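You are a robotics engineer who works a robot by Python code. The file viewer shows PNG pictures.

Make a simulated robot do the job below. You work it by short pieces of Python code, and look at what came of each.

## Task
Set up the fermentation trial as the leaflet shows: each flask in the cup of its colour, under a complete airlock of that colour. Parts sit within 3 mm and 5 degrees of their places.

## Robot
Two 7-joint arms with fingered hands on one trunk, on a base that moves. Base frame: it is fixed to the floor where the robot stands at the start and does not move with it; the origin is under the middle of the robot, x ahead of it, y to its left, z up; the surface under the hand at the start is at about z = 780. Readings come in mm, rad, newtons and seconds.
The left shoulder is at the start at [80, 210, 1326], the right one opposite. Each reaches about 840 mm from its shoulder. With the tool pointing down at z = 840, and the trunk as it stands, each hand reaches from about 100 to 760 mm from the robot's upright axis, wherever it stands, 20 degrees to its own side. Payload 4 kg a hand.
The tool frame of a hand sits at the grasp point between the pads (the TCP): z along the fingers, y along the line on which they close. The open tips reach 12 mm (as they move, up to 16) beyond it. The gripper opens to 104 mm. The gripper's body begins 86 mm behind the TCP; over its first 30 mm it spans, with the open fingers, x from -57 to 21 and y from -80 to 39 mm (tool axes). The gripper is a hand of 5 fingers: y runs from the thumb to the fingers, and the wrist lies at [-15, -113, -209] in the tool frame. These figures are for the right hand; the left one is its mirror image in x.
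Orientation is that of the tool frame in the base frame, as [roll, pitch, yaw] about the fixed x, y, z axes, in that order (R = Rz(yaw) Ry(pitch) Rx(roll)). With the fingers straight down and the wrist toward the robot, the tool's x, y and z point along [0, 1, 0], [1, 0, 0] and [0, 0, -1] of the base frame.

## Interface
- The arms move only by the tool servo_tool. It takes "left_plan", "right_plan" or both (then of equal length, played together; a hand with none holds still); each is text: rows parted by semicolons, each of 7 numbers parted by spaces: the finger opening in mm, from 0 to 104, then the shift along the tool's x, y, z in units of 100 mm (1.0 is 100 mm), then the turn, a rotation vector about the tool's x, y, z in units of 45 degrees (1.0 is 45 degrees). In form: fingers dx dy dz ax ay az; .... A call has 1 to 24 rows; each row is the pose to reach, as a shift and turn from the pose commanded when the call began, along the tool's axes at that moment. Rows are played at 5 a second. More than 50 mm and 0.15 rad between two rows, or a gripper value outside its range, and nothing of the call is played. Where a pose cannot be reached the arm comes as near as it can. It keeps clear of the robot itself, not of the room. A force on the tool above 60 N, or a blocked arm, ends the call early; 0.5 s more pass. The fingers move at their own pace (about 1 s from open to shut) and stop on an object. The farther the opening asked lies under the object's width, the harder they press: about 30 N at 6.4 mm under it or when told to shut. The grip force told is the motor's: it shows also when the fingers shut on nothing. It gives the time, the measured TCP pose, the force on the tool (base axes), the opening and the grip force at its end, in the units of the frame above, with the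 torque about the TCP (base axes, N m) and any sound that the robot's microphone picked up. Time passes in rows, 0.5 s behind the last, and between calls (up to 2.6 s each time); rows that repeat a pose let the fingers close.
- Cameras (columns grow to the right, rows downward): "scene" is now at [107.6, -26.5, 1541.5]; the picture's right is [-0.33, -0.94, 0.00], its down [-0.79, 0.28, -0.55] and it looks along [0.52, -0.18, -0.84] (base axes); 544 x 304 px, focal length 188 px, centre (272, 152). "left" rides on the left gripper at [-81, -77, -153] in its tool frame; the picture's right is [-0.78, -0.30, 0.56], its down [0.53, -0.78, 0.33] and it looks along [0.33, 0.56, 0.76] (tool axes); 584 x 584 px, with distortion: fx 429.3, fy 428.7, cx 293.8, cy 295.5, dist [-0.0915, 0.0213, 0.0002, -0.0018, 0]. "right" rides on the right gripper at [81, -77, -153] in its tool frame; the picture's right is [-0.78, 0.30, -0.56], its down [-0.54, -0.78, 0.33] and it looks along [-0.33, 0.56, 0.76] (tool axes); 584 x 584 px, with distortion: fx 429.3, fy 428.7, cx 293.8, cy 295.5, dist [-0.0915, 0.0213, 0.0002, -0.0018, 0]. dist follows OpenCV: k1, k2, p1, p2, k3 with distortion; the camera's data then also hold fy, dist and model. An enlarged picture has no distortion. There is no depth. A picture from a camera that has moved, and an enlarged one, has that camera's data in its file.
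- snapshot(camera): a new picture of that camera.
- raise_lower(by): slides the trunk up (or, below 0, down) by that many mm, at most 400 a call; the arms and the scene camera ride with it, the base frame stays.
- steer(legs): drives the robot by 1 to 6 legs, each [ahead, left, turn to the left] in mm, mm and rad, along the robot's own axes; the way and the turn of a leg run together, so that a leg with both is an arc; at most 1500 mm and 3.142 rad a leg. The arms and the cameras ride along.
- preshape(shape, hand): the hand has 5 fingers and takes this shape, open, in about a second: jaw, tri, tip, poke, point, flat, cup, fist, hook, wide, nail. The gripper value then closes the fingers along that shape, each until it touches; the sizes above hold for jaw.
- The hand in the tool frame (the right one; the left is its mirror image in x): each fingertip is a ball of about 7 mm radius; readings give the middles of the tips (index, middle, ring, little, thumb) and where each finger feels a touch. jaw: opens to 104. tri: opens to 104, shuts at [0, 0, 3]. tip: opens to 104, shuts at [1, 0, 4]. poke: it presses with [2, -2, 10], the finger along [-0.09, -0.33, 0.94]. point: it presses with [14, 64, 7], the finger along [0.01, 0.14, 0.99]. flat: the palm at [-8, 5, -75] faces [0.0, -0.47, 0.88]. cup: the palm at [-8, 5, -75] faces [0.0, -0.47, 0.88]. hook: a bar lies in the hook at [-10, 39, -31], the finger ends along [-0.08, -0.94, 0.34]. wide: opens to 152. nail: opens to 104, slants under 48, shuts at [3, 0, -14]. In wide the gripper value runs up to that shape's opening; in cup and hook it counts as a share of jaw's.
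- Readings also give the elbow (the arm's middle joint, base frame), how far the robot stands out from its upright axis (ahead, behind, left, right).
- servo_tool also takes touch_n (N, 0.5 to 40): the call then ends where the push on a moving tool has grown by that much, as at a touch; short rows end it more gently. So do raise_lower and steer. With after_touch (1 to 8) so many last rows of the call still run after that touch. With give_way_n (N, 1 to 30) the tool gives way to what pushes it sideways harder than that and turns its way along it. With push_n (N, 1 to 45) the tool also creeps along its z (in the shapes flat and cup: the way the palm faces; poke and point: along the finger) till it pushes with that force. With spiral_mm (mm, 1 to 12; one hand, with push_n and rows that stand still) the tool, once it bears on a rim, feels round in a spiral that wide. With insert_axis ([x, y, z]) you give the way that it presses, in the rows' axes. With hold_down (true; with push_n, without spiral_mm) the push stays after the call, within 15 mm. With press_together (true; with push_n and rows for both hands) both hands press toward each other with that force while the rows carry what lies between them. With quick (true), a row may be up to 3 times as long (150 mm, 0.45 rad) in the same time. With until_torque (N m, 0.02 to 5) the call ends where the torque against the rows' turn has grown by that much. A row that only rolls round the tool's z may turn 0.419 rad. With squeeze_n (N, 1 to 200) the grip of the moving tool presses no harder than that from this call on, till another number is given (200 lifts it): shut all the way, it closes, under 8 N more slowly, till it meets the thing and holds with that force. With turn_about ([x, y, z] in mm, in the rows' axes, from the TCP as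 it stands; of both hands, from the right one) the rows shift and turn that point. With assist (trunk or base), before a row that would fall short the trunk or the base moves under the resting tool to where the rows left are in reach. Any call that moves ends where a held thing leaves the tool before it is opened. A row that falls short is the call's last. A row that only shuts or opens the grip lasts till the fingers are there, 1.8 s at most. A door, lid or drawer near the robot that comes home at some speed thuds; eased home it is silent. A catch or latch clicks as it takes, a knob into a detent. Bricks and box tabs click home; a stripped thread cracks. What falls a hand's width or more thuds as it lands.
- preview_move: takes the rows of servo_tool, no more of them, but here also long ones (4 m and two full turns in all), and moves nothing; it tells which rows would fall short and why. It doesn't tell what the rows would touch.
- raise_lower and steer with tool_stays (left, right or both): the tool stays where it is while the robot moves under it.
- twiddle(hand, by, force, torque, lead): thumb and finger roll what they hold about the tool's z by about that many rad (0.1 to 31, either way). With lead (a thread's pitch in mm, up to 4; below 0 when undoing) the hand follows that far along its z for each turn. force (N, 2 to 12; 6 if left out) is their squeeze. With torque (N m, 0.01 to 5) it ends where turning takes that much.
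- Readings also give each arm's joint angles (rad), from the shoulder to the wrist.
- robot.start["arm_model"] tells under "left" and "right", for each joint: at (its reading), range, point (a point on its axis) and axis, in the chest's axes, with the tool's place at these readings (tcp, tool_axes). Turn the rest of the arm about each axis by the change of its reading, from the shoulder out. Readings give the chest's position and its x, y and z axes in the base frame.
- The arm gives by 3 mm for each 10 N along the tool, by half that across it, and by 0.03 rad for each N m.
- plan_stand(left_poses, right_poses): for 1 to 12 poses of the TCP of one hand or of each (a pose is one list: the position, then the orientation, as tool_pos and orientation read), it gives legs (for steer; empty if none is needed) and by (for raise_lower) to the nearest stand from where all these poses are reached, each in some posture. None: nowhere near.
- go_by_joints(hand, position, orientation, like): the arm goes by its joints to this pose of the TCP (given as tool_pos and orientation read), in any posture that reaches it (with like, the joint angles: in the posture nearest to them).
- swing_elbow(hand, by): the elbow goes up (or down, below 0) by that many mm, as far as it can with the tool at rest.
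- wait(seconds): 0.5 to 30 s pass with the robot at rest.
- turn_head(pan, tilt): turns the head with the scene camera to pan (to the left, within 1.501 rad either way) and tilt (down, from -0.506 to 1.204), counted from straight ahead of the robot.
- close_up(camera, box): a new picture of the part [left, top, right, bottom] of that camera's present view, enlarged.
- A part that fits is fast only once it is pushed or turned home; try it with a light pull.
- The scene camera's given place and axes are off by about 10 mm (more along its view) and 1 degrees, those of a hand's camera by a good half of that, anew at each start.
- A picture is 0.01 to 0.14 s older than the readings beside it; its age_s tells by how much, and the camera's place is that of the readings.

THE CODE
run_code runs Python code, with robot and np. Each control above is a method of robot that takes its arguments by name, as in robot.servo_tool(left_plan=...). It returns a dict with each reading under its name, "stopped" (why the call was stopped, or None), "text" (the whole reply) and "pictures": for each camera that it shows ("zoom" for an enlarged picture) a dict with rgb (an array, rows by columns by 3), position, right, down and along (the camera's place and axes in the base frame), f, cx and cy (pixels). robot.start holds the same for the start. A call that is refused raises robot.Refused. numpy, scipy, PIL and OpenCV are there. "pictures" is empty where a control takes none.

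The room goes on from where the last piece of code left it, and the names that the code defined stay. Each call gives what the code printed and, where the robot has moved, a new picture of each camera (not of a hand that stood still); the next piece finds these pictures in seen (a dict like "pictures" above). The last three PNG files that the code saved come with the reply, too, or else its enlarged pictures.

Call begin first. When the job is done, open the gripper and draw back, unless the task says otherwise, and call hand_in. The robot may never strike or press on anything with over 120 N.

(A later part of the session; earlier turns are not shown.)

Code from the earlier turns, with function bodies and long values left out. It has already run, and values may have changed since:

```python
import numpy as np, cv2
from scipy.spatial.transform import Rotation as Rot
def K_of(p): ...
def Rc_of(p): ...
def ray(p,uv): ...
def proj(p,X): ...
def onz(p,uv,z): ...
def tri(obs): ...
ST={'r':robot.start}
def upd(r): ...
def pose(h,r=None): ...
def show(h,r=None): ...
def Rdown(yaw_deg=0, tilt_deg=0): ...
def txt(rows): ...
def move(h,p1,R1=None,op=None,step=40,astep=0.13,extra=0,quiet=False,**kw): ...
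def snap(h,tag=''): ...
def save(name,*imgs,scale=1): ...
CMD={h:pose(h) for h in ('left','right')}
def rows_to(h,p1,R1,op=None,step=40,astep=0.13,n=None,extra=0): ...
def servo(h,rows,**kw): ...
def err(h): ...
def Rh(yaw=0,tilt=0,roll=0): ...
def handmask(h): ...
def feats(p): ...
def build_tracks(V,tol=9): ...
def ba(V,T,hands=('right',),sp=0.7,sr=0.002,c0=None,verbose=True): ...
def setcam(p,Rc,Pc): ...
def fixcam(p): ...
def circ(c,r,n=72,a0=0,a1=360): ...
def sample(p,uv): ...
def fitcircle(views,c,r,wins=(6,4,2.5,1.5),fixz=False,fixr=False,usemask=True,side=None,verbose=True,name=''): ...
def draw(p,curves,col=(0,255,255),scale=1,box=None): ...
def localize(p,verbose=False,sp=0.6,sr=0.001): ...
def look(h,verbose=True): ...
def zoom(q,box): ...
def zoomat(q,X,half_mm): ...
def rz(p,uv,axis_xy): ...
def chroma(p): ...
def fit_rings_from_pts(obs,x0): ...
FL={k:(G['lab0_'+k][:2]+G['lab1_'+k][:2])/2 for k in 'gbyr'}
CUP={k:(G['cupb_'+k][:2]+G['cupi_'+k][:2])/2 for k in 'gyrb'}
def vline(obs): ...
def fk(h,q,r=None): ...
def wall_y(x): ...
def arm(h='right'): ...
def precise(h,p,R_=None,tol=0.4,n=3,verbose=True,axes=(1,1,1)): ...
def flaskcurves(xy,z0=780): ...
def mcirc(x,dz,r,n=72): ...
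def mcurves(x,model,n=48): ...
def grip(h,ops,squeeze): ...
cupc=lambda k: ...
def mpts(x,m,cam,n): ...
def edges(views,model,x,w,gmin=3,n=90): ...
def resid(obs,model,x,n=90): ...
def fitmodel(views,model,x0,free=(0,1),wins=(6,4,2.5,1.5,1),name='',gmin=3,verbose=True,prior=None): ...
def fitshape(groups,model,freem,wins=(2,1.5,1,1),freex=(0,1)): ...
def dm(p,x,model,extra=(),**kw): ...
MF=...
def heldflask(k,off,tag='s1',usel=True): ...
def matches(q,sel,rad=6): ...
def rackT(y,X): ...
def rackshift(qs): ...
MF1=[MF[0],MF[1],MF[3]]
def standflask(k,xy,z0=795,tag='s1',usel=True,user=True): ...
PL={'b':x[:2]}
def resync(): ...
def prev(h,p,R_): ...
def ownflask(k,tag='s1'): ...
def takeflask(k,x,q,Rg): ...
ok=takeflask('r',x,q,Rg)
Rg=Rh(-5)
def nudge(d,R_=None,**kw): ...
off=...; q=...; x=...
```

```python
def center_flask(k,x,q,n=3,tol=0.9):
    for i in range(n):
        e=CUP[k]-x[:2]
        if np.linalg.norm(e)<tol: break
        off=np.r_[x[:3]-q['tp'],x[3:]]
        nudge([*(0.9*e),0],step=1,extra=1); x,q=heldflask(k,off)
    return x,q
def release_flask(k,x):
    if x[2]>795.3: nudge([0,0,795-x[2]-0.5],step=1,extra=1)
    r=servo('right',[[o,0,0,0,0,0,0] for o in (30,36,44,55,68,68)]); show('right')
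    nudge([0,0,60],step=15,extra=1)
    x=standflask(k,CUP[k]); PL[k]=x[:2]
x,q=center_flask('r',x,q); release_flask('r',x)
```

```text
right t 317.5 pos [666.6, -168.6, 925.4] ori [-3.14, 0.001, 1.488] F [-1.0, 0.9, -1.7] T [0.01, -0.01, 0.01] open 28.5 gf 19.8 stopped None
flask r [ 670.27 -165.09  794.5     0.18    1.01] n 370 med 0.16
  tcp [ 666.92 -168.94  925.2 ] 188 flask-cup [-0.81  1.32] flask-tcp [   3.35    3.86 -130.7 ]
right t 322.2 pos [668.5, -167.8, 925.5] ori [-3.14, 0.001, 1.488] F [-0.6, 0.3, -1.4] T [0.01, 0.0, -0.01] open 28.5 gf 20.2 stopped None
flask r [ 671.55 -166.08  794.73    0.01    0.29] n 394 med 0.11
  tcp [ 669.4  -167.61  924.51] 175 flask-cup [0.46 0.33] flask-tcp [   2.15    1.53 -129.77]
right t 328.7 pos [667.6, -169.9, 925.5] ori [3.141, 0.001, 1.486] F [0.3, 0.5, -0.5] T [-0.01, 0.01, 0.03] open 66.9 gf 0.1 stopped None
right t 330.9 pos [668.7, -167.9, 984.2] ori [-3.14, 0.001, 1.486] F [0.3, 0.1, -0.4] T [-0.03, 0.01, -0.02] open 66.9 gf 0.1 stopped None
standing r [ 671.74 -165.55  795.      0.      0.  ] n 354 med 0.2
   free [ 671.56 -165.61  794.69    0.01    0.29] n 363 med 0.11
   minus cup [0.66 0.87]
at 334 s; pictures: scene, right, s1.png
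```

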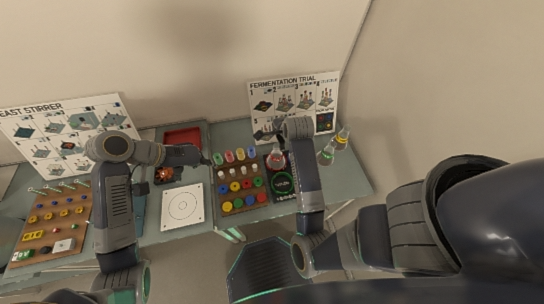

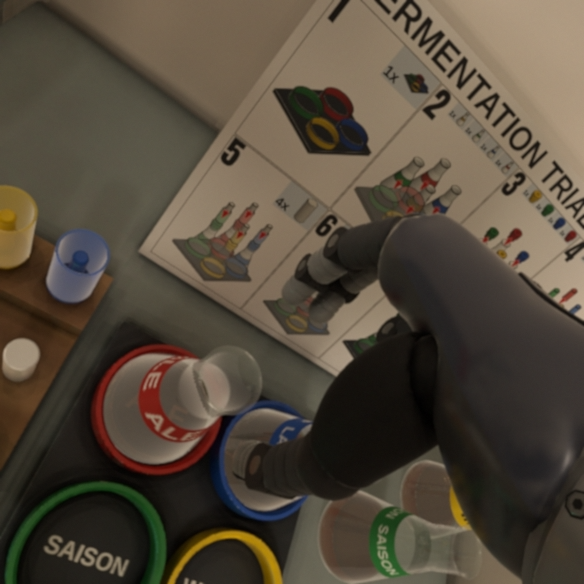

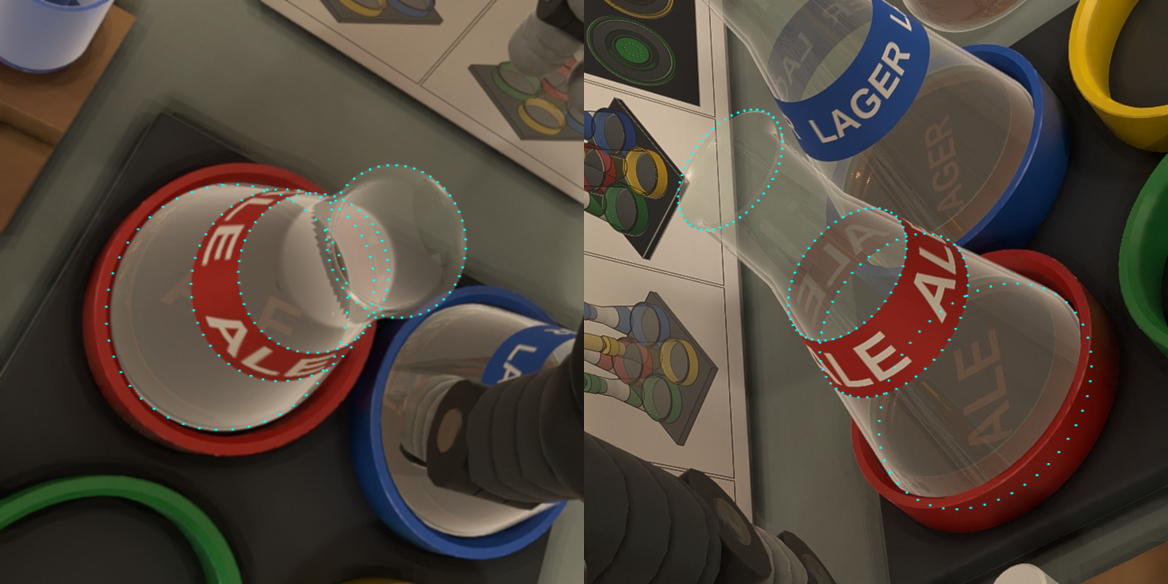

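```python
nudge([0,0,20],quiet=True)
r=upd(robot.steer(legs=[[-50,0,0]])); print(r['stopped'],r['robot x, y, heading']); resync()
Rg=Rh(-25)
move('right',[*FL['g'],995],Rg,op=70,step=30); arm()
move('right',[*FL['g'],947],Rg,step=15,extra=1); arm()
x,q=ownflask('g')
```

```text
None [129.6, -0.5, -0.009]
right t 340.3 pos [630.4, -398.0, 994.3] ori [3.14, -0.001, 1.139] F [0.0, 0.2, -0.6] T [-0.05, 0.01, 0.0] open 69.4 gf 0.0 stopped None
right q [-0.375, 0.564, 1.166, 1.634, -0.25, -1.251, -0.459] elbow [ 345. -137. 1107.] wrist [ 518. -364. 1203.] wall gap of joint centres 184 stands out [567.0, 270.0, 349.0, 462.0] chest z 1364.7
right t 341.8 pos [630.6, -398.0, 944.7] ori [3.14, -0.003, 1.138] F [0.4, -0.9, 0.1] T [0.0, 0.01, 0.01] open 69.4 gf 0.1 stopped None
right q [-0.401, 0.48, 1.196, 1.534, -0.188, -1.11, -0.431] elbow [ 323. -142. 1095.] wrist [ 518. -364. 1154.] wall gap of joint centres 184 stands out [567.0, 270.0, 349.0, 462.0] chest z 1364.7
flask g [ 627.63 -396.99  780.      0.      0.  ] n 184 med 0.09
  tcp [ 630.59 -398.68  944.26] 69 flask-tcp [-2.95  1.7 ] moved [-0.32  0.16]
at 343 s; pictures: scene, right, left, s1.png
```

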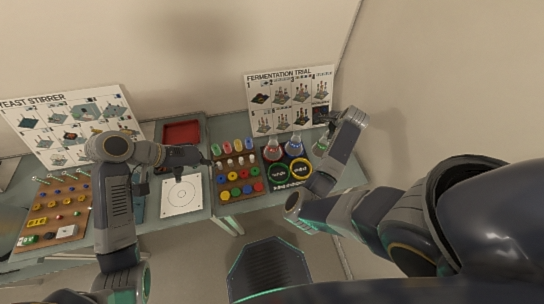

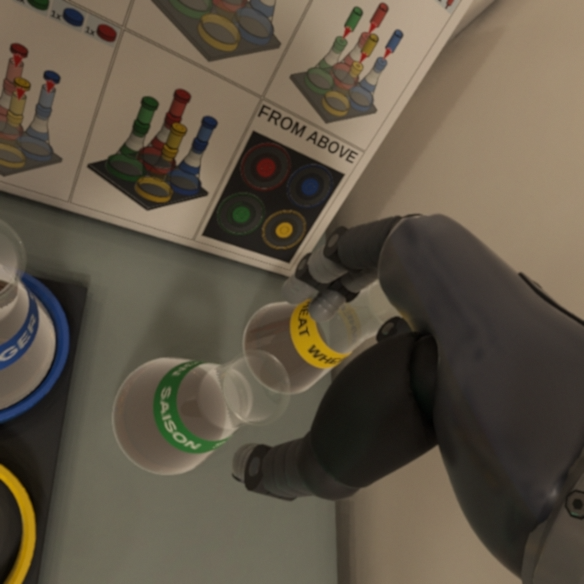

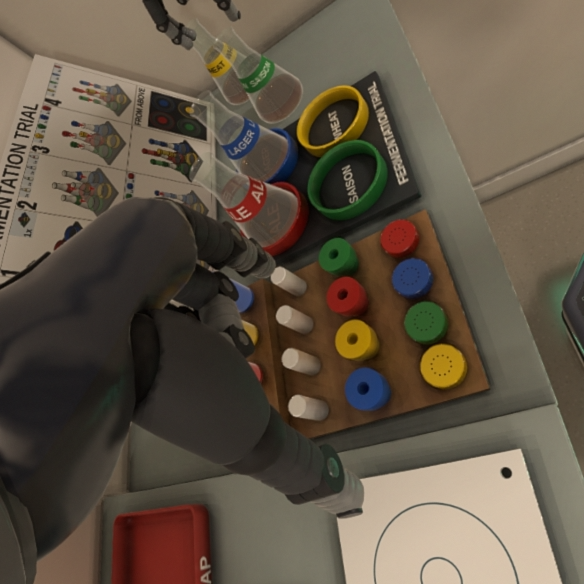

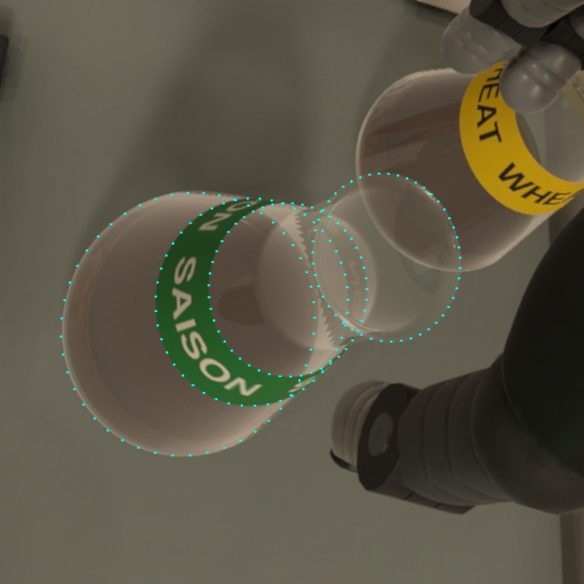

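```python
ok=takeflask('g',x,q,Rg)
def trim(h='right',g=0.5):
    pm,Rm=pose(h); p,R_=CMD[h]; CMD[h]=(p+g*(pm-p),Rot.from_rotvec(g*Rot.from_matrix(Rm@R_.T).as_rotvec()).as_matrix()@R_)
if ok:
    trim()
    move('right',[615,-400,968],Rg,step=15); trim(g=0.3)
    move('right',[540,-360,968],Rh(-15),step=20,astep=0.06); trim(g=0.3)
    move('right',[535,-200,968],Rh(0),step=20,astep=0.06); arm(); trim(g=0.3)
    Rg=Rh(0)
    move('right',[CUP['g'][0]-2.5,CUP['g'][1],960],Rg,step=15,extra=1); arm()
    move('left',[520,130,1030],Rh(-80),extra=1); arm('left')
    x,q=heldflask('g',np.array([2.5,0,-130.5,0,0]))
```

```text
right t 347.5 pos [626.3, -395.1, 907.9] ori [3.14, -0.003, 1.138] F [-0.2, -0.1, -0.9] T [-0.02, -0.04, 0.06] open 69.4 gf 0.0 stopped None
flask g [ 627.78 -397.24  780.      0.      0.  ] n 155 med 0.16
  tcp [ 625.97 -394.24  907.98] 54 flask-tcp [ 1.81 -3.  ] moved [-0.17 -0.09]
right t 353.2 pos [626.3, -395.3, 908.2] ori [3.141, -0.002, 1.14] F [-0.1, -1.0, 0.0] T [-0.02, -0.01, 0.03] open 30.2 gf 20.4 stopped None
[[9.3, 23.6, 3.7], [-8.8, 21.8, 2.9], [-25.0, -5.8, -64.7], [-36.2, -6.4, -70.0], [0.6, -20.9, 2.5]] [('right_touch', [[9.4, 19.1, 3.9], [-8.3, 18.5, 2.3], None, None, [1.0, -16.2, 1.6]])]
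right t 355.0 pos [626.8, -394.9, 923.0] ori [3.141, -0.002, 1.14] F [0.4, -0.4, -3.0] T [0.0, 0.04, -0.01] open 29.9 gf 19.9 stopped None
[-0.11, 0.42, -1.96]
right t 356.5 pos [616.2, -399.4, 967.1] ori [3.14, -0.002, 1.133] F [0.6, 0.4, -2.2] T [0.0, 0.01, 0.02] open 29.9 gf 19.3 stopped None
right t 358.1 pos [540.3, -361.6, 968.1] ori [-3.138, 0.002, 1.306] F [0.9, 1.1, -2.2] T [0.03, -0.01, -0.01] open 29.2 gf 20.0 stopped None
right t 360.6 pos [535.4, -197.7, 966.4] ori [-3.139, 0.001, 1.572] F [-0.5, 0.2, -2.9] T [-0.01, -0.01, 0.01] open 29.6 gf 20.0 stopped None
right q [-0.923, -0.258, 0.787, 2.028, 0.059, -1.208, 0.204] elbow [ 142. -272. 1079.] wrist [ 420. -212. 1177.] wall gap of joint centres 283 stands out [477.0, 270.0, 349.0, 330.0] chest z 1364.9
right t 362.7 pos [560.6, -160.4, 959.9] ori [-3.139, -0.001, 1.57] F [0.8, 0.4, -2.1] T [-0.01, -0.02, -0.01] open 29.1 gf 20.3 stopped None
right q [-0.96, -0.117, 0.75, 1.934, -0.065, -1.22, 0.237] elbow [ 169. -242. 1069.] wrist [ 444. -174. 1170.] wall gap of joint centres 315 stands out [491.0, 270.0, 349.0, 300.0] chest z 1364.9
left t 363.7 pos [522.5, 129.0, 1029.2] ori [-3.141, -0.004, 0.175] F [-0.3, 0.0, 0.1] T [0.03, -0.01, 0.0] open 97.8 gf 0.1 stopped None
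left q [0.757, 0.346, -0.778, 1.84, 0.902, -1.798, -1.035] elbow [ 264.  282. 1078.] wrist [ 514.  244. 1240.] wall gap of joint centres 706 stands out [491.0, 270.0, 337.0, 300.0] chest z 1364.9
flask g [ 561.78 -163.78  829.11   -0.07    1.34] n 326 med 0.19
  tcp [ 561.22 -160.4   959.33] 229 flask-cup [ 0.5  -3.84] flask-tcp [   0.55   -3.39 -130.23]
at 367 s; pictures: scene, right, left, s1.png
```

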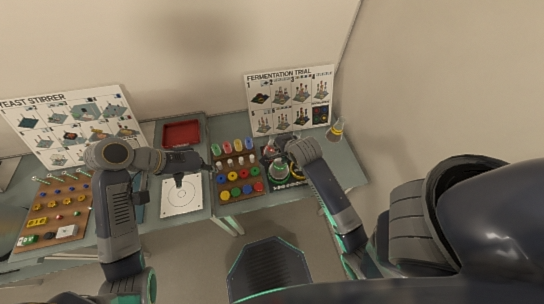

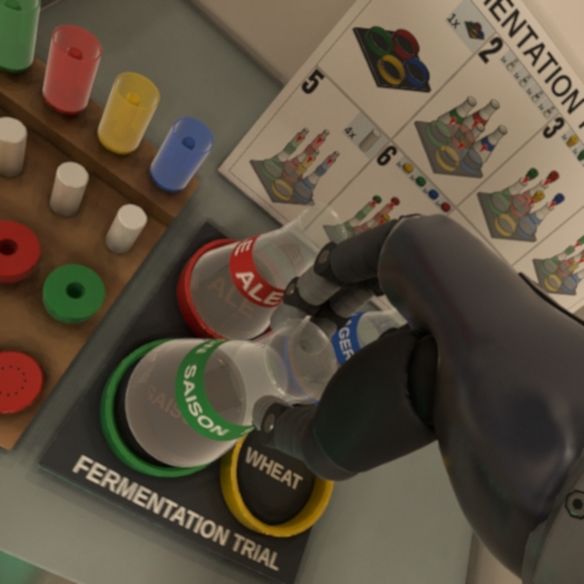

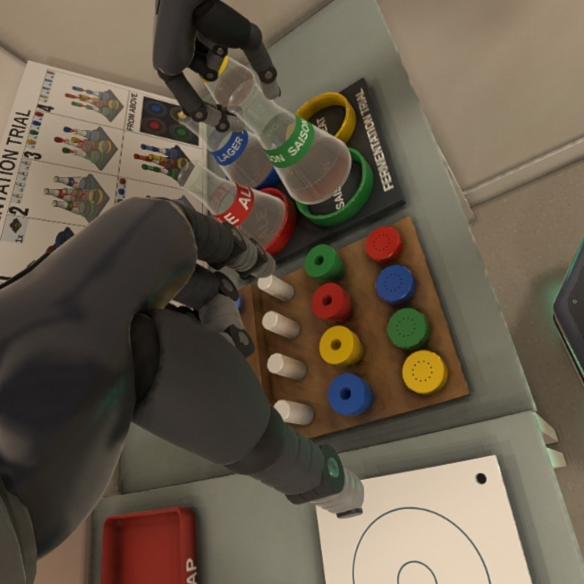

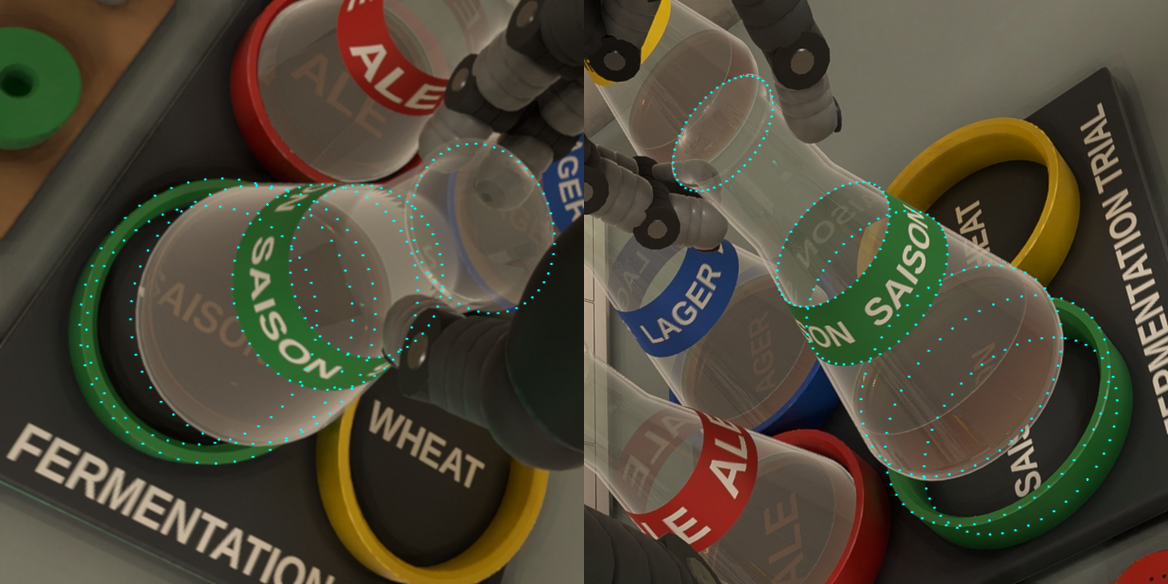

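```python
def heldflask(k,off,tag='s1',usel=True):
    q=look('right',False); x0=np.r_[q['tp']+off[:3],off[3:]]; vs=[zoomat(q,[x0[0],x0[1],x0[2]+65],75)]
    if usel: ql=look('left',False); vs.append(zoomat(ql,[x0[0],x0[1],x0[2]+70],90))
    x=fitmodel(vs,MF[:2],x0,free=(0,1,2),wins=(5,3,2),verbose=False)
    x=fitmodel(vs,MF1,x,free=range(5),wins=(2,1.5,1.2,1,0.8),name='flask '+k,prior=[5,5,3,3,3])
    print('  tcp',q['tp'],q['nm'],'flask-cup',x[:2]-CUP[k],'flask-tcp',x[:3]-q['tp'])
    save(tag,*[dm(v,x,MF,cupc(k)) for v in vs]); return x,q
x,q=heldflask('g',np.array([1,-1,-130.5,0,0]))
def lower_flask(k,x,q):
    for i in range(3):
        off=np.r_[x[:3]-q['tp'],x[3:]]
        nudge([*(CUP[k]-x[:2]),821-x[2]],step=4,extra=1)
        x,q=heldflask(k,off)
        if np.linalg.norm(x[:2]-CUP[k])<2.2: break
    else: return x,q,False
    r=nudge([*(0.5*(CUP[k]-x[:2])),795-x[2]-4],step=3,touch_n=4)
    off=np.r_[x[:3]-q['tp'],x[3:]]
    x,q=heldflask(k,off,'s2'); r=upd(robot.wait(seconds=0.5)); print(r['right_mean force'])
    return x,q,x[2]<796.3
x,q,ok=lower_flask('g',x,q); print(ok)
```

```text
flask g [ 561.32 -164.32  829.31   -1.4     1.68] n 292 med 0.2
  tcp [ 561.18 -160.45  959.4 ] 234 flask-cup [ 0.04 -4.37] flask-tcp [   0.13   -3.87 -130.09]
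right t 373.4 pos [559.2, -157.0, 951.2] ori [-3.139, -0.001, 1.572] F [0.3, 0.8, -1.5] T [0.0, 0.01, 0.0] open 30.1 gf 19.8 stopped None
flask g [ 560.57 -153.31  823.24    2.21    1.39] n 322 med 0.18
  tcp [ 559.07 -156.34  950.39] 201 flask-cup [-0.71  6.64] flask-tcp [   1.5     3.03 -127.15]
right t 377.7 pos [560.0, -162.3, 949.7] ori [-3.139, -0.001, 1.57] F [0.5, 0.1, -2.7] T [-0.02, 0.01, -0.04] open 29.2 gf 20.0 stopped None
flask g [ 560.72 -162.13  821.9    -0.      2.01] n 284 med 0.18
  tcp [ 560.8  -161.74  950.53] 203 flask-cup [-0.56 -2.18] flask-tcp [  -0.09   -0.39 -128.63]
right t 382.1 pos [560.4, -159.8, 949.6] ori [-3.139, -0.001, 1.57] F [0.5, 0.2, -1.8] T [0.0, 0.0, -0.02] open 29.2 gf 20.4 stopped None
flask g [ 561.9  -164.68  820.37   -3.04    1.34] n 326 med 0.1
  tcp [ 561.3  -159.45  949.38] 223 flask-cup [ 0.62 -4.73] flask-tcp [   0.6    -5.23 -129.01]
False
at 385 s; pictures: scene, right, s1.png
```

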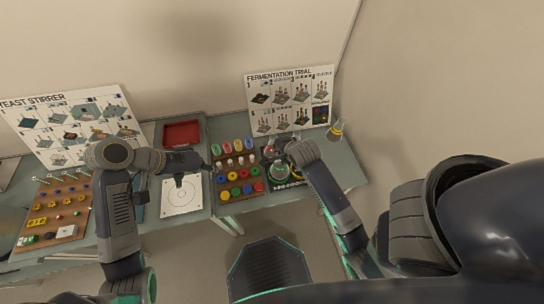

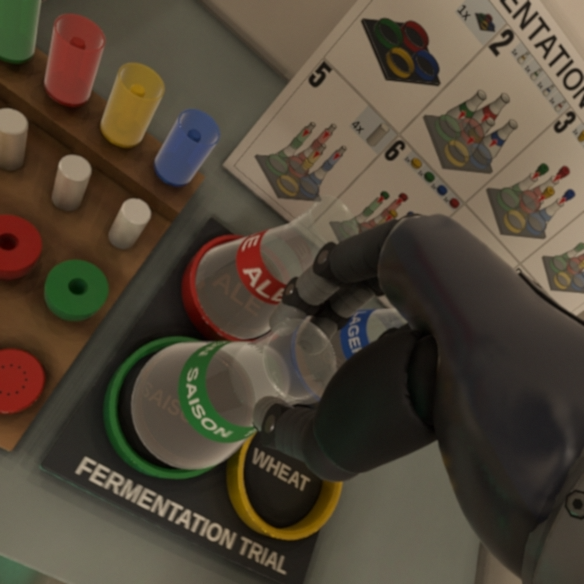

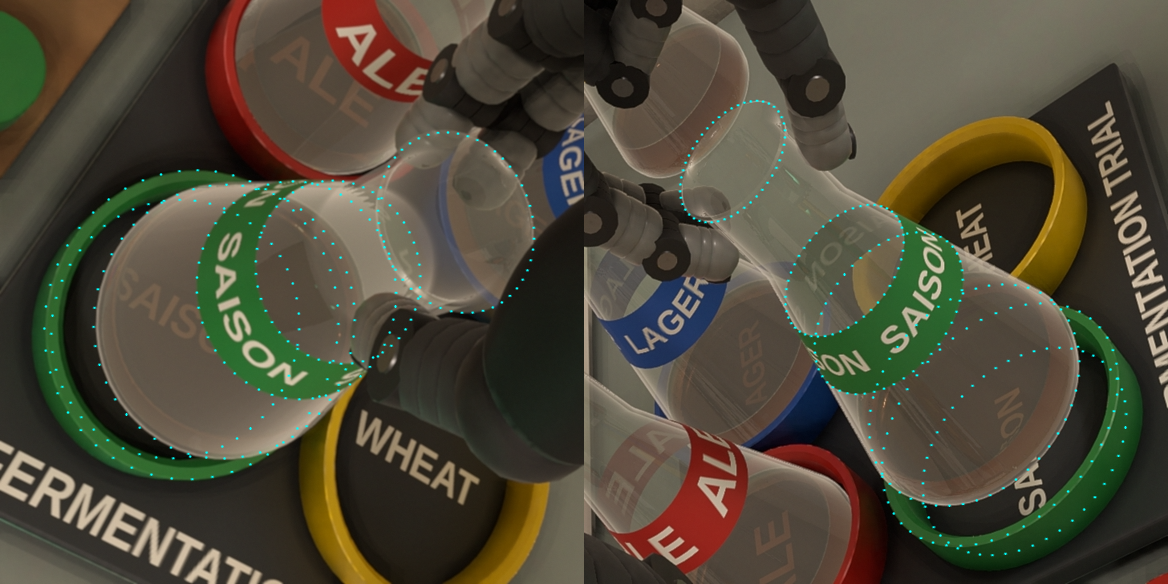

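```python
upd(robot.wait(seconds=6))
x,q=heldflask('g',np.array([0.5,-0.5,-129.5,0,1.3]))
r=nudge([0,0,795-x[2]-4],step=2.5,touch_n=4)
x,q=heldflask('g',np.array([1,-0.5,-130,0,0.5]),'s2'); r=upd(robot.wait(seconds=0.5)); print(r['right_mean force'])
```

```text
flask g [ 560.75 -162.06  819.51   -0.35    2.15] n 304 med 0.11
  tcp [ 561.29 -159.66  949.34] 206 flask-cup [-0.53 -2.11] flask-tcp [  -0.54   -2.4  -129.83]
right t 399.8 pos [560.7, -161.7, 923.4] ori [-3.139, -0.001, 1.57] F [0.5, 0.8, -0.9] T [-0.02, 0.01, -0.01] open 29.5 gf 20.6 stopped stopped in row 12 (right hand): the force on the tool changed by as much as was asked; the commanded pose now lies on the row's line, as far along as the tool got
flask g [ 562.55 -161.13  794.63    0.13    0.78] n 338 med 0.11
  tcp [ 560.67 -160.24  924.06] 187 flask-cup [ 1.28 -1.18] flask-tcp [   1.88   -0.89 -129.44]
[0.15, 0.03, -1.14]
at 404 s; pictures: scene, right, s1.png, s2.png
```

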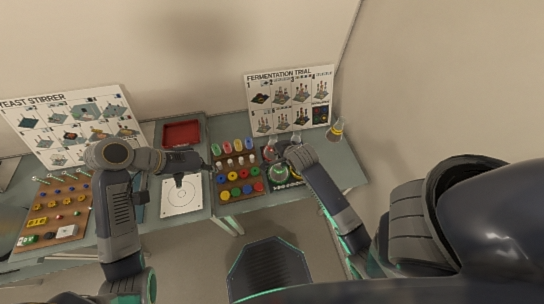

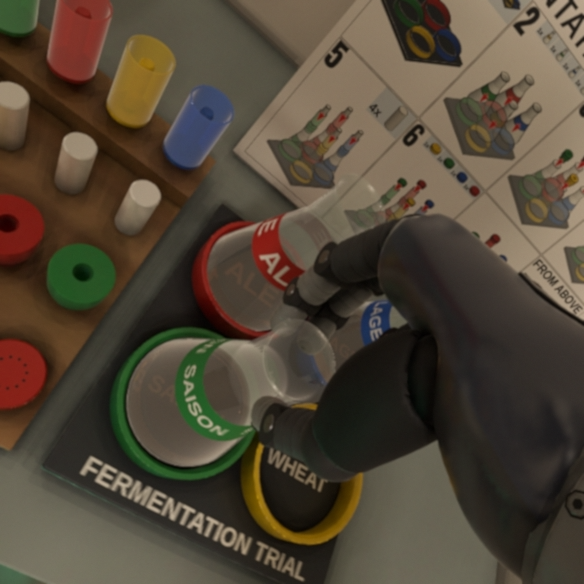

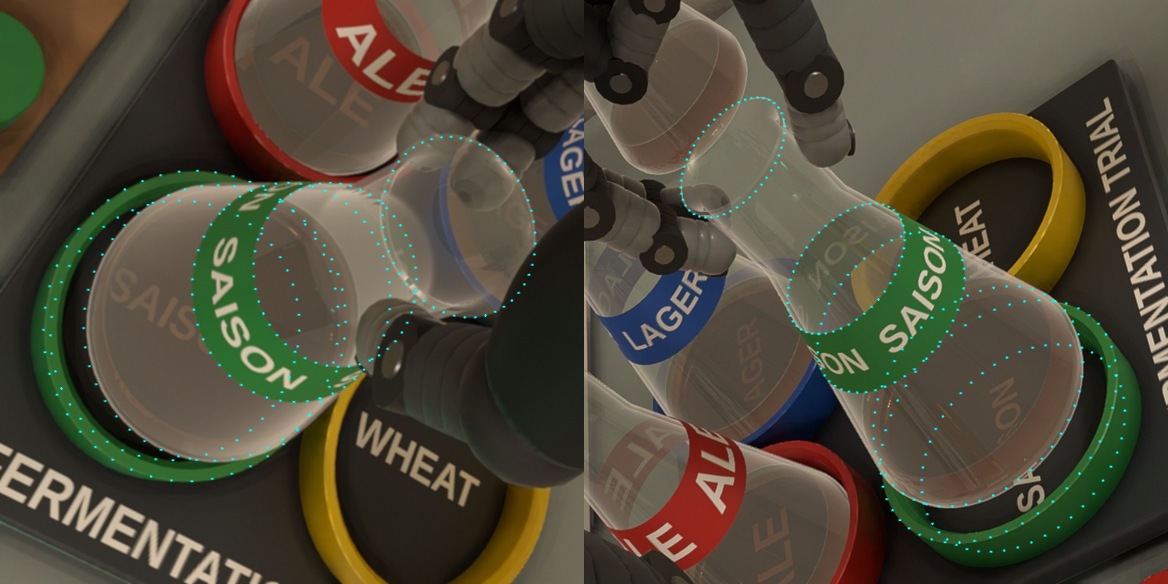

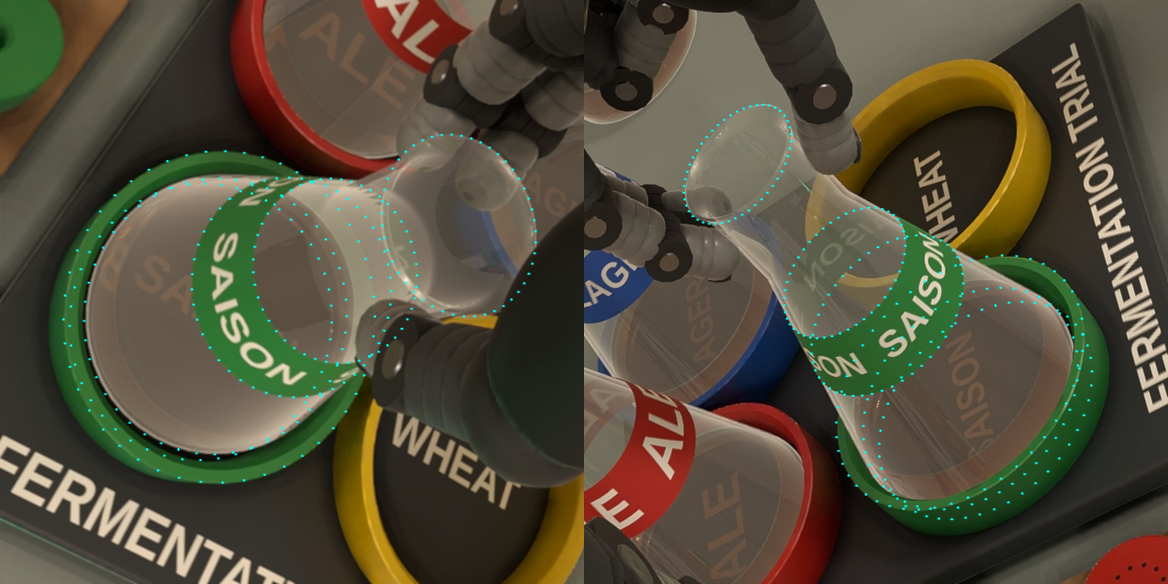

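```python
x,q=center_flask('g',x,q); release_flask('g',x)
trim(g=0.3)
Rg=Rh(-55)
move('right',[560,-280,1000],Rh(-20),op=66); trim(g=0.3)
move('right',[660,-440,1000],Rg,step=30); arm(); trim(g=0.3)
move('right',[*FL['y'],980],Rg,step=15); arm(); trim(g=0.3)
move('right',[*FL['y'],947],Rg,step=15,extra=1); arm()
x,q=ownflask('y','s2')
```

```text
right t 406.8 pos [561.0, -161.5, 922.7] ori [-3.139, -0.001, 1.572] F [-0.4, -0.6, -2.7] T [-0.03, -0.01, -0.01] open 29.6 gf 20.4 stopped None
flask g [ 561.63 -160.23  794.69   -0.03    0.65] n 337 med 0.11
  tcp [ 561.65 -160.34  922.15] 180 flask-cup [ 0.35 -0.28] flask-tcp [  -0.02    0.11 -127.46]
right t 412.9 pos [561.2, -161.2, 922.2] ori [-3.139, -0.001, 1.57] F [-0.1, -0.7, 0.2] T [-0.05, -0.04, -0.02] open 65.6 gf 0.1 stopped None
right t 414.3 pos [557.2, -158.8, 982.3] ori [-3.139, -0.001, 1.57] F [0.3, 0.3, -0.5] T [0.02, 0.03, 0.02] open 65.7 gf 0.0 stopped None
standing g [ 561.92 -159.71  795.      0.      0.  ] n 346 med 0.2
   free [ 561.89 -159.4   794.33    0.64    0.17] n 350 med 0.12
   minus cup [0.65 0.24]
right t 419.2 pos [558.2, -278.4, 1000.7] ori [-3.141, -0.003, 1.226] F [-0.1, 0.6, -0.1] T [-0.02, 0.0, -0.03] open 65.4 gf 0.1 stopped None
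right t 421.8 pos [660.7, -439.3, 1001.8] ori [3.138, 0.0, 0.61] F [-0.4, 1.0, -0.1] T [-0.01, 0.01, -0.01] open 65.4 gf 0.1 stopped None
right q [-0.25, 0.663, 0.962, 1.431, -0.684, -1.175, 0.227] elbow [ 376. -152. 1123.] wrist [ 580. -354. 1211.] wall gap of joint centres 145 stands out [581.0, 270.0, 336.0, 505.0] chest z 1366.2
right t 423.8 pos [690.1, -501.4, 978.9] ori [3.137, -0.002, 0.612] F [0.4, -0.1, 0.4] T [0.0, 0.0, 0.01] open 65.4 gf 0.0 stopped None
right q [-0.009, 0.782, 0.92, 1.143, -0.702, -1.023, 0.175] elbow [ 412. -194. 1145.] wrist [ 610. -416. 1189.] wall gap of joint centres 84 stands out [610.0, 270.0, 336.0, 567.0] chest z 1366.2
right t 425.6 pos [688.7, -499.9, 947.0] ori [3.138, -0.002, 0.61] F [0.5, 0.2, -1.0] T [0.02, -0.02, -0.01] open 65.4 gf 0.1 stopped None
right q [-0.01, 0.756, 0.958, 1.079, -0.712, -0.932, 0.201] elbow [ 407. -193. 1140.] wrist [ 608. -416. 1158.] wall gap of joint centres 84 stands out [609.0, 270.0, 336.0, 566.0] chest z 1366.3
flask y [ 689.16 -501.14  780.      0.      0.  ] n 165 med 0.12
  tcp [ 688.7 -499.9  947. ] 3 flask-tcp [ 0.46 -1.24] moved [ 0.47 -0.38]
at 427 s; pictures: scene, right, s1.png, s2.png
```

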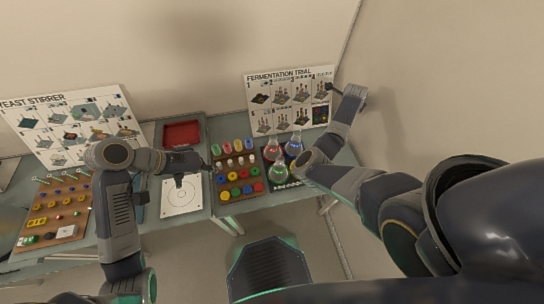

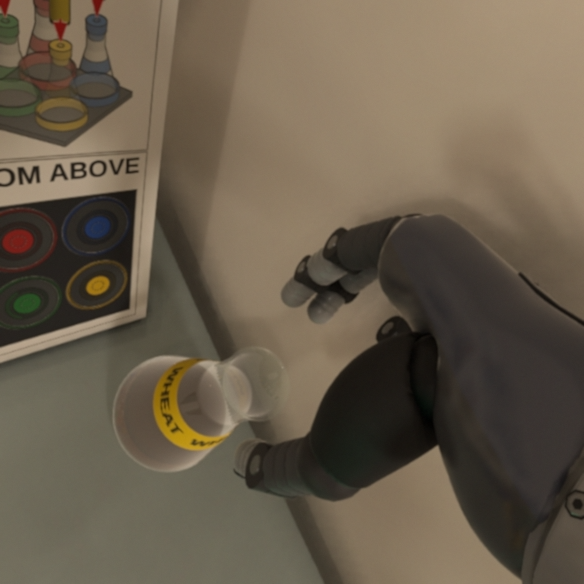

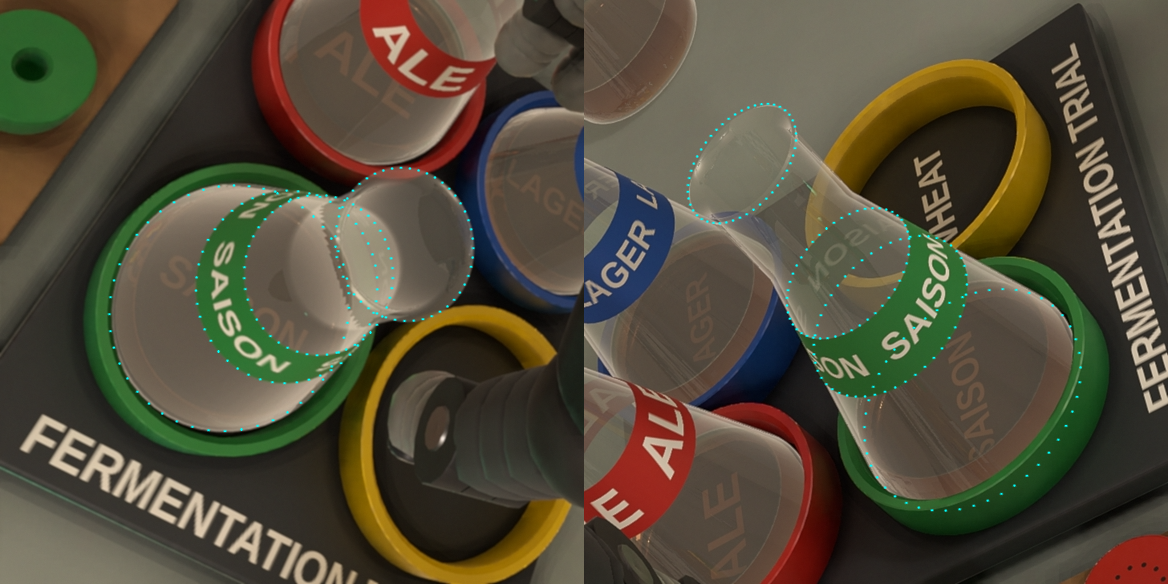

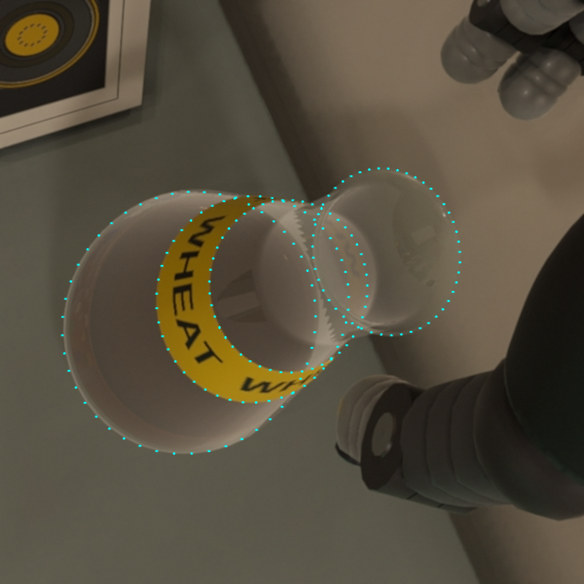

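```python
ok=takeflask('y',x,q,Rg)
if ok:
    trim(g=0.3)
    move('right',[675,-480,966],Rg,step=15); trim(g=0.3)
    move('right',[560,-390,966],Rh(-25),step=18,astep=0.06); trim(g=0.3); arm()
    Rg=Rh(-8)
    move('right',[548,-290,966],Rg,step=15,astep=0.06); trim(g=0.3)
    move('right',[CUP['y'][0]-1.5,CUP['y'][1],960],Rg,step=7,extra=1); arm()
    move('left',[470,20,1050],Rh(-65),extra=1); arm('left')
    upd(robot.wait(seconds=5))
    x,q=heldflask('y',np.array([1.5,0,-130,0,0]))
```

```text
right t 430.8 pos [688.8, -500.1, 909.7] ori [3.14, -0.002, 0.611] F [0.5, 0.8, 0.3] T [0.0, -0.01, 0.03] open 65.4 gf 0.1 stopped None
flask y [ 686.97 -500.58  780.      0.      0.  ] n 146 med 0.21
  tcp [ 688.8 -500.1  909.7] 0 flask-tcp [-1.83 -0.48] moved [-1.71  0.18]
right t 435.2 pos [688.7, -500.3, 909.8] ori [3.138, 0.0, 0.611] F [-0.1, -0.3, -0.9] T [-0.03, 0.0, 0.01] open 30.6 gf 19.9 stopped None
[[8.7, 22.8, 4.5], [-9.0, 22.9, 2.9], [-25.5, -5.9, -63.2], [-35.8, -7.3, -69.2], [0.1, -19.5, 2.1]] [('right_touch', [[6.9, 20.0, 3.2], [-8.1, 19.0, 3.5], None, None, [1.4, -16.1, 2.7]])]
right t 437.1 pos [688.2, -500.8, 926.1] ori [3.138, -0.003, 0.61] F [0.0, -0.4, -1.9] T [0.05, -0.03, -0.05] open 30.5 gf 19.9 stopped None
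[0.15, -0.1, -2.52]
right t 438.5 pos [674.9, -478.0, 966.9] ori [3.138, -0.004, 0.613] F [1.1, 0.1, -2.3] T [0.02, 0.01, -0.01] open 30.6 gf 20.1 stopped None
right t 441.0 pos [558.8, -390.1, 966.6] ori [-3.14, 0.002, 1.129] F [-0.2, 0.7, -2.7] T [-0.01, 0.04, 0.01] open 30.6 gf 20.0 stopped None
right q [-0.412, 0.122, 1.025, 1.819, 0.019, -1.248, -0.206] elbow [ 227. -185. 1067.] wrist [ 449. -355. 1177.] wall gap of joint centres 188 stands out [486.0, 270.0, 337.0, 455.0] chest z 1365.7
right t 443.3 pos [548.2, -289.3, 966.3] ori [-3.141, -0.003, 1.432] F [0.9, 0.3, -2.1] T [-0.01, -0.01, -0.01] open 30.6 gf 20.0 stopped None
right t 444.6 pos [553.6, -263.8, 961.0] ori [-3.139, -0.003, 1.432] F [0.5, -1.0, -2.4] T [0.0, 0.01, 0.02] open 30.6 gf 20.2 stopped None
right q [-0.602, -0.133, 0.759, 1.946, 0.093, -1.201, 0.007] elbow [ 156. -229. 1070.] wrist [ 437. -264. 1172.] wall gap of joint centres 304 stands out [485.0, 270.0, 337.0, 328.0] chest z 1365.6
left t 446.8 pos [473.4, 19.3, 1049.6] ori [3.141, 0.001, 0.44] F [-0.2, -0.1, 0.0] T [0.01, 0.01, -0.03] open 97.8 gf 0.1 stopped None
left q [0.513, 0.168, -0.922, 2.103, 0.529, -1.644, -0.497] elbow [ 235.  242. 1068.] wrist [ 436.  128. 1260.] wall gap of joint centres 592 stands out [485.0, 270.0, 305.0, 329.0] chest z 1365.6
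flask y [ 555.2  -264.73  830.32    1.24    1.83] n 325 med 0.12
  tcp [ 553.92 -262.75  960.27] 243 flask-cup [ 0.23 -0.92] flask-tcp [   1.28   -1.98 -129.95]
at 456 s; pictures: scene, right, left, s1.png
```

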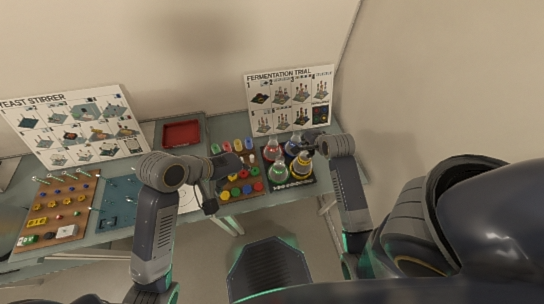

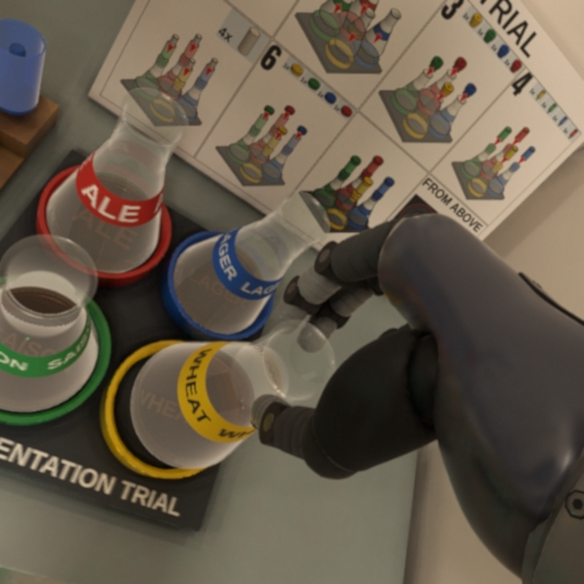

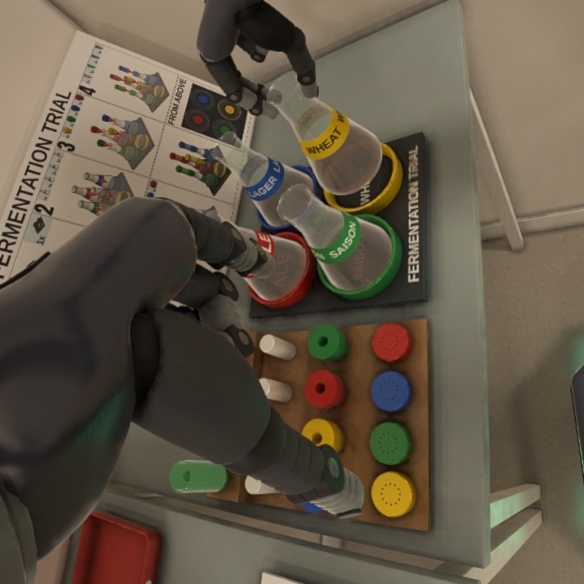

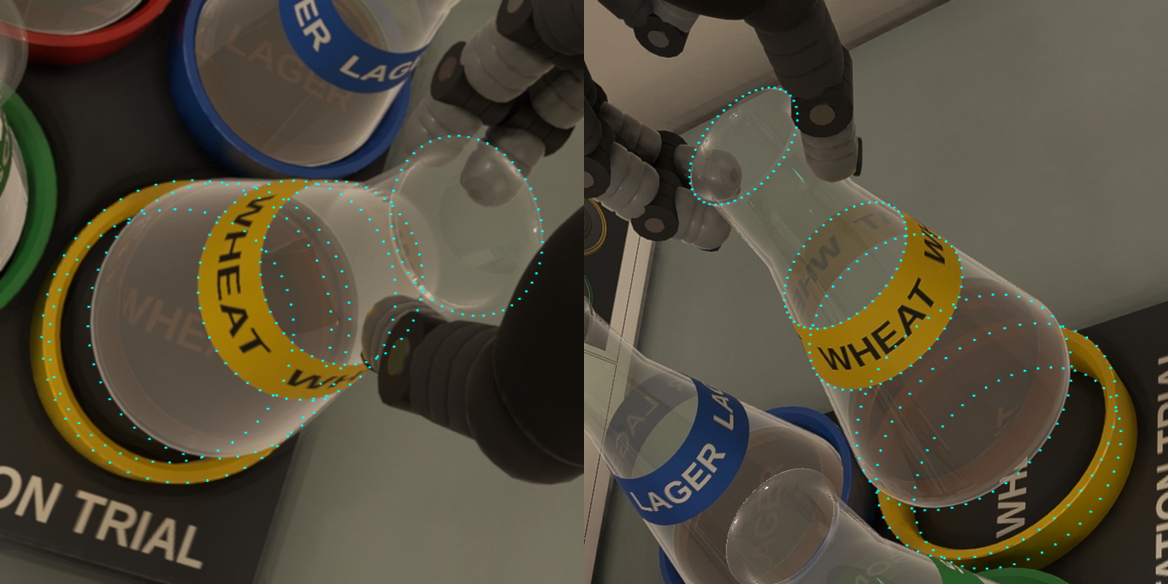

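```python
r=nudge([-0.3,0.7,795-x[2]-4],step=2.5,touch_n=4)
x,q=heldflask('y',np.array([1.8,-1.5,-130,0,0.5]),'s2'); r=upd(robot.wait(seconds=0.5)); print(r['right_mean force'])
if x[2]<796.3:
    x,q=center_flask('y',x,q); release_flask('y',x)
```

```text
right t 461.6 pos [554.2, -263.1, 924.6] ori [-3.141, -0.002, 1.434] F [0.1, 0.1, 0.5] T [-0.02, -0.07, 0.01] open 30.7 gf 20.7 stopped stopped in row 16 (right hand): the force on the tool changed by as much as was asked; the commanded pose now lies on the row's line, as far along as the tool got
flask y [ 555.48 -264.89  793.21    1.11    1.97] n 319 med 0.2
  tcp [ 554.28 -261.99  925.58] 182 flask-cup [ 0.51 -1.08] flask-tcp [   1.21   -2.9  -132.36]
[-0.46, 0.13, -0.55]
right t 467.7 pos [554.5, -262.8, 924.5] ori [3.14, 0.0, 1.434] F [0.4, -0.7, 0.7] T [-0.01, -0.04, -0.01] open 30.6 gf 19.7 stopped None
flask y [ 557.13 -264.11  795.96    0.39    0.94] n 278 med 0.18
  tcp [ 554.51 -261.65  925.4 ] 175 flask-cup [ 2.15 -0.31] flask-tcp [   2.61   -2.47 -129.44]
right t 472.8 pos [551.7, -262.1, 924.9] ori [3.141, -0.001, 1.433] F [-0.2, -0.3, -1.0] T [-0.02, -0.05, 0.03] open 30.6 gf 20.2 stopped None
flask y [ 553.54 -263.6   794.18    0.74    1.26] n 325 med 0.09
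  tcp [ 552.26 -261.84  925.2 ] 186 flask-cup [-1.43  0.21] flask-tcp [   1.28   -1.76 -131.02]
right t 478.2 pos [551.7, -262.6, 925.3] ori [3.141, -0.002, 1.432] F [0.0, 0.7, 0.1] T [-0.02, 0.01, -0.02] open 30.6 gf 19.7 stopped None
flask y [ 553.69 -263.54  794.46    0.99    1.94] n 325 med 0.1
  tcp [ 551.32 -262.93  924.23] 171 flask-cup [-1.29  0.26] flask-tcp [   2.36   -0.61 -129.77]
right t 485.7 pos [553.0, -263.0, 925.2] ori [3.141, -0.002, 1.432] F [0.4, 0.2, -0.2] T [-0.02, 0.02, 0.02] open 65.1 gf 0.0 stopped None
right t 487.4 pos [551.4, -262.2, 984.5] ori [-3.141, -0.003, 1.436] F [-0.2, -0.4, 0.8] T [-0.02, -0.02, -0.02] open 65.2 gf 0.0 stopped None
standing y [ 555.19 -263.69  795.      0.      0.  ] n 354 med 0.19
   free [ 554.95 -263.71  794.6     0.13    0.38] n 356 med 0.12
   minus cup [0.21 0.11]
at 490 s; pictures: scene, right, s2.png, s1.png
```

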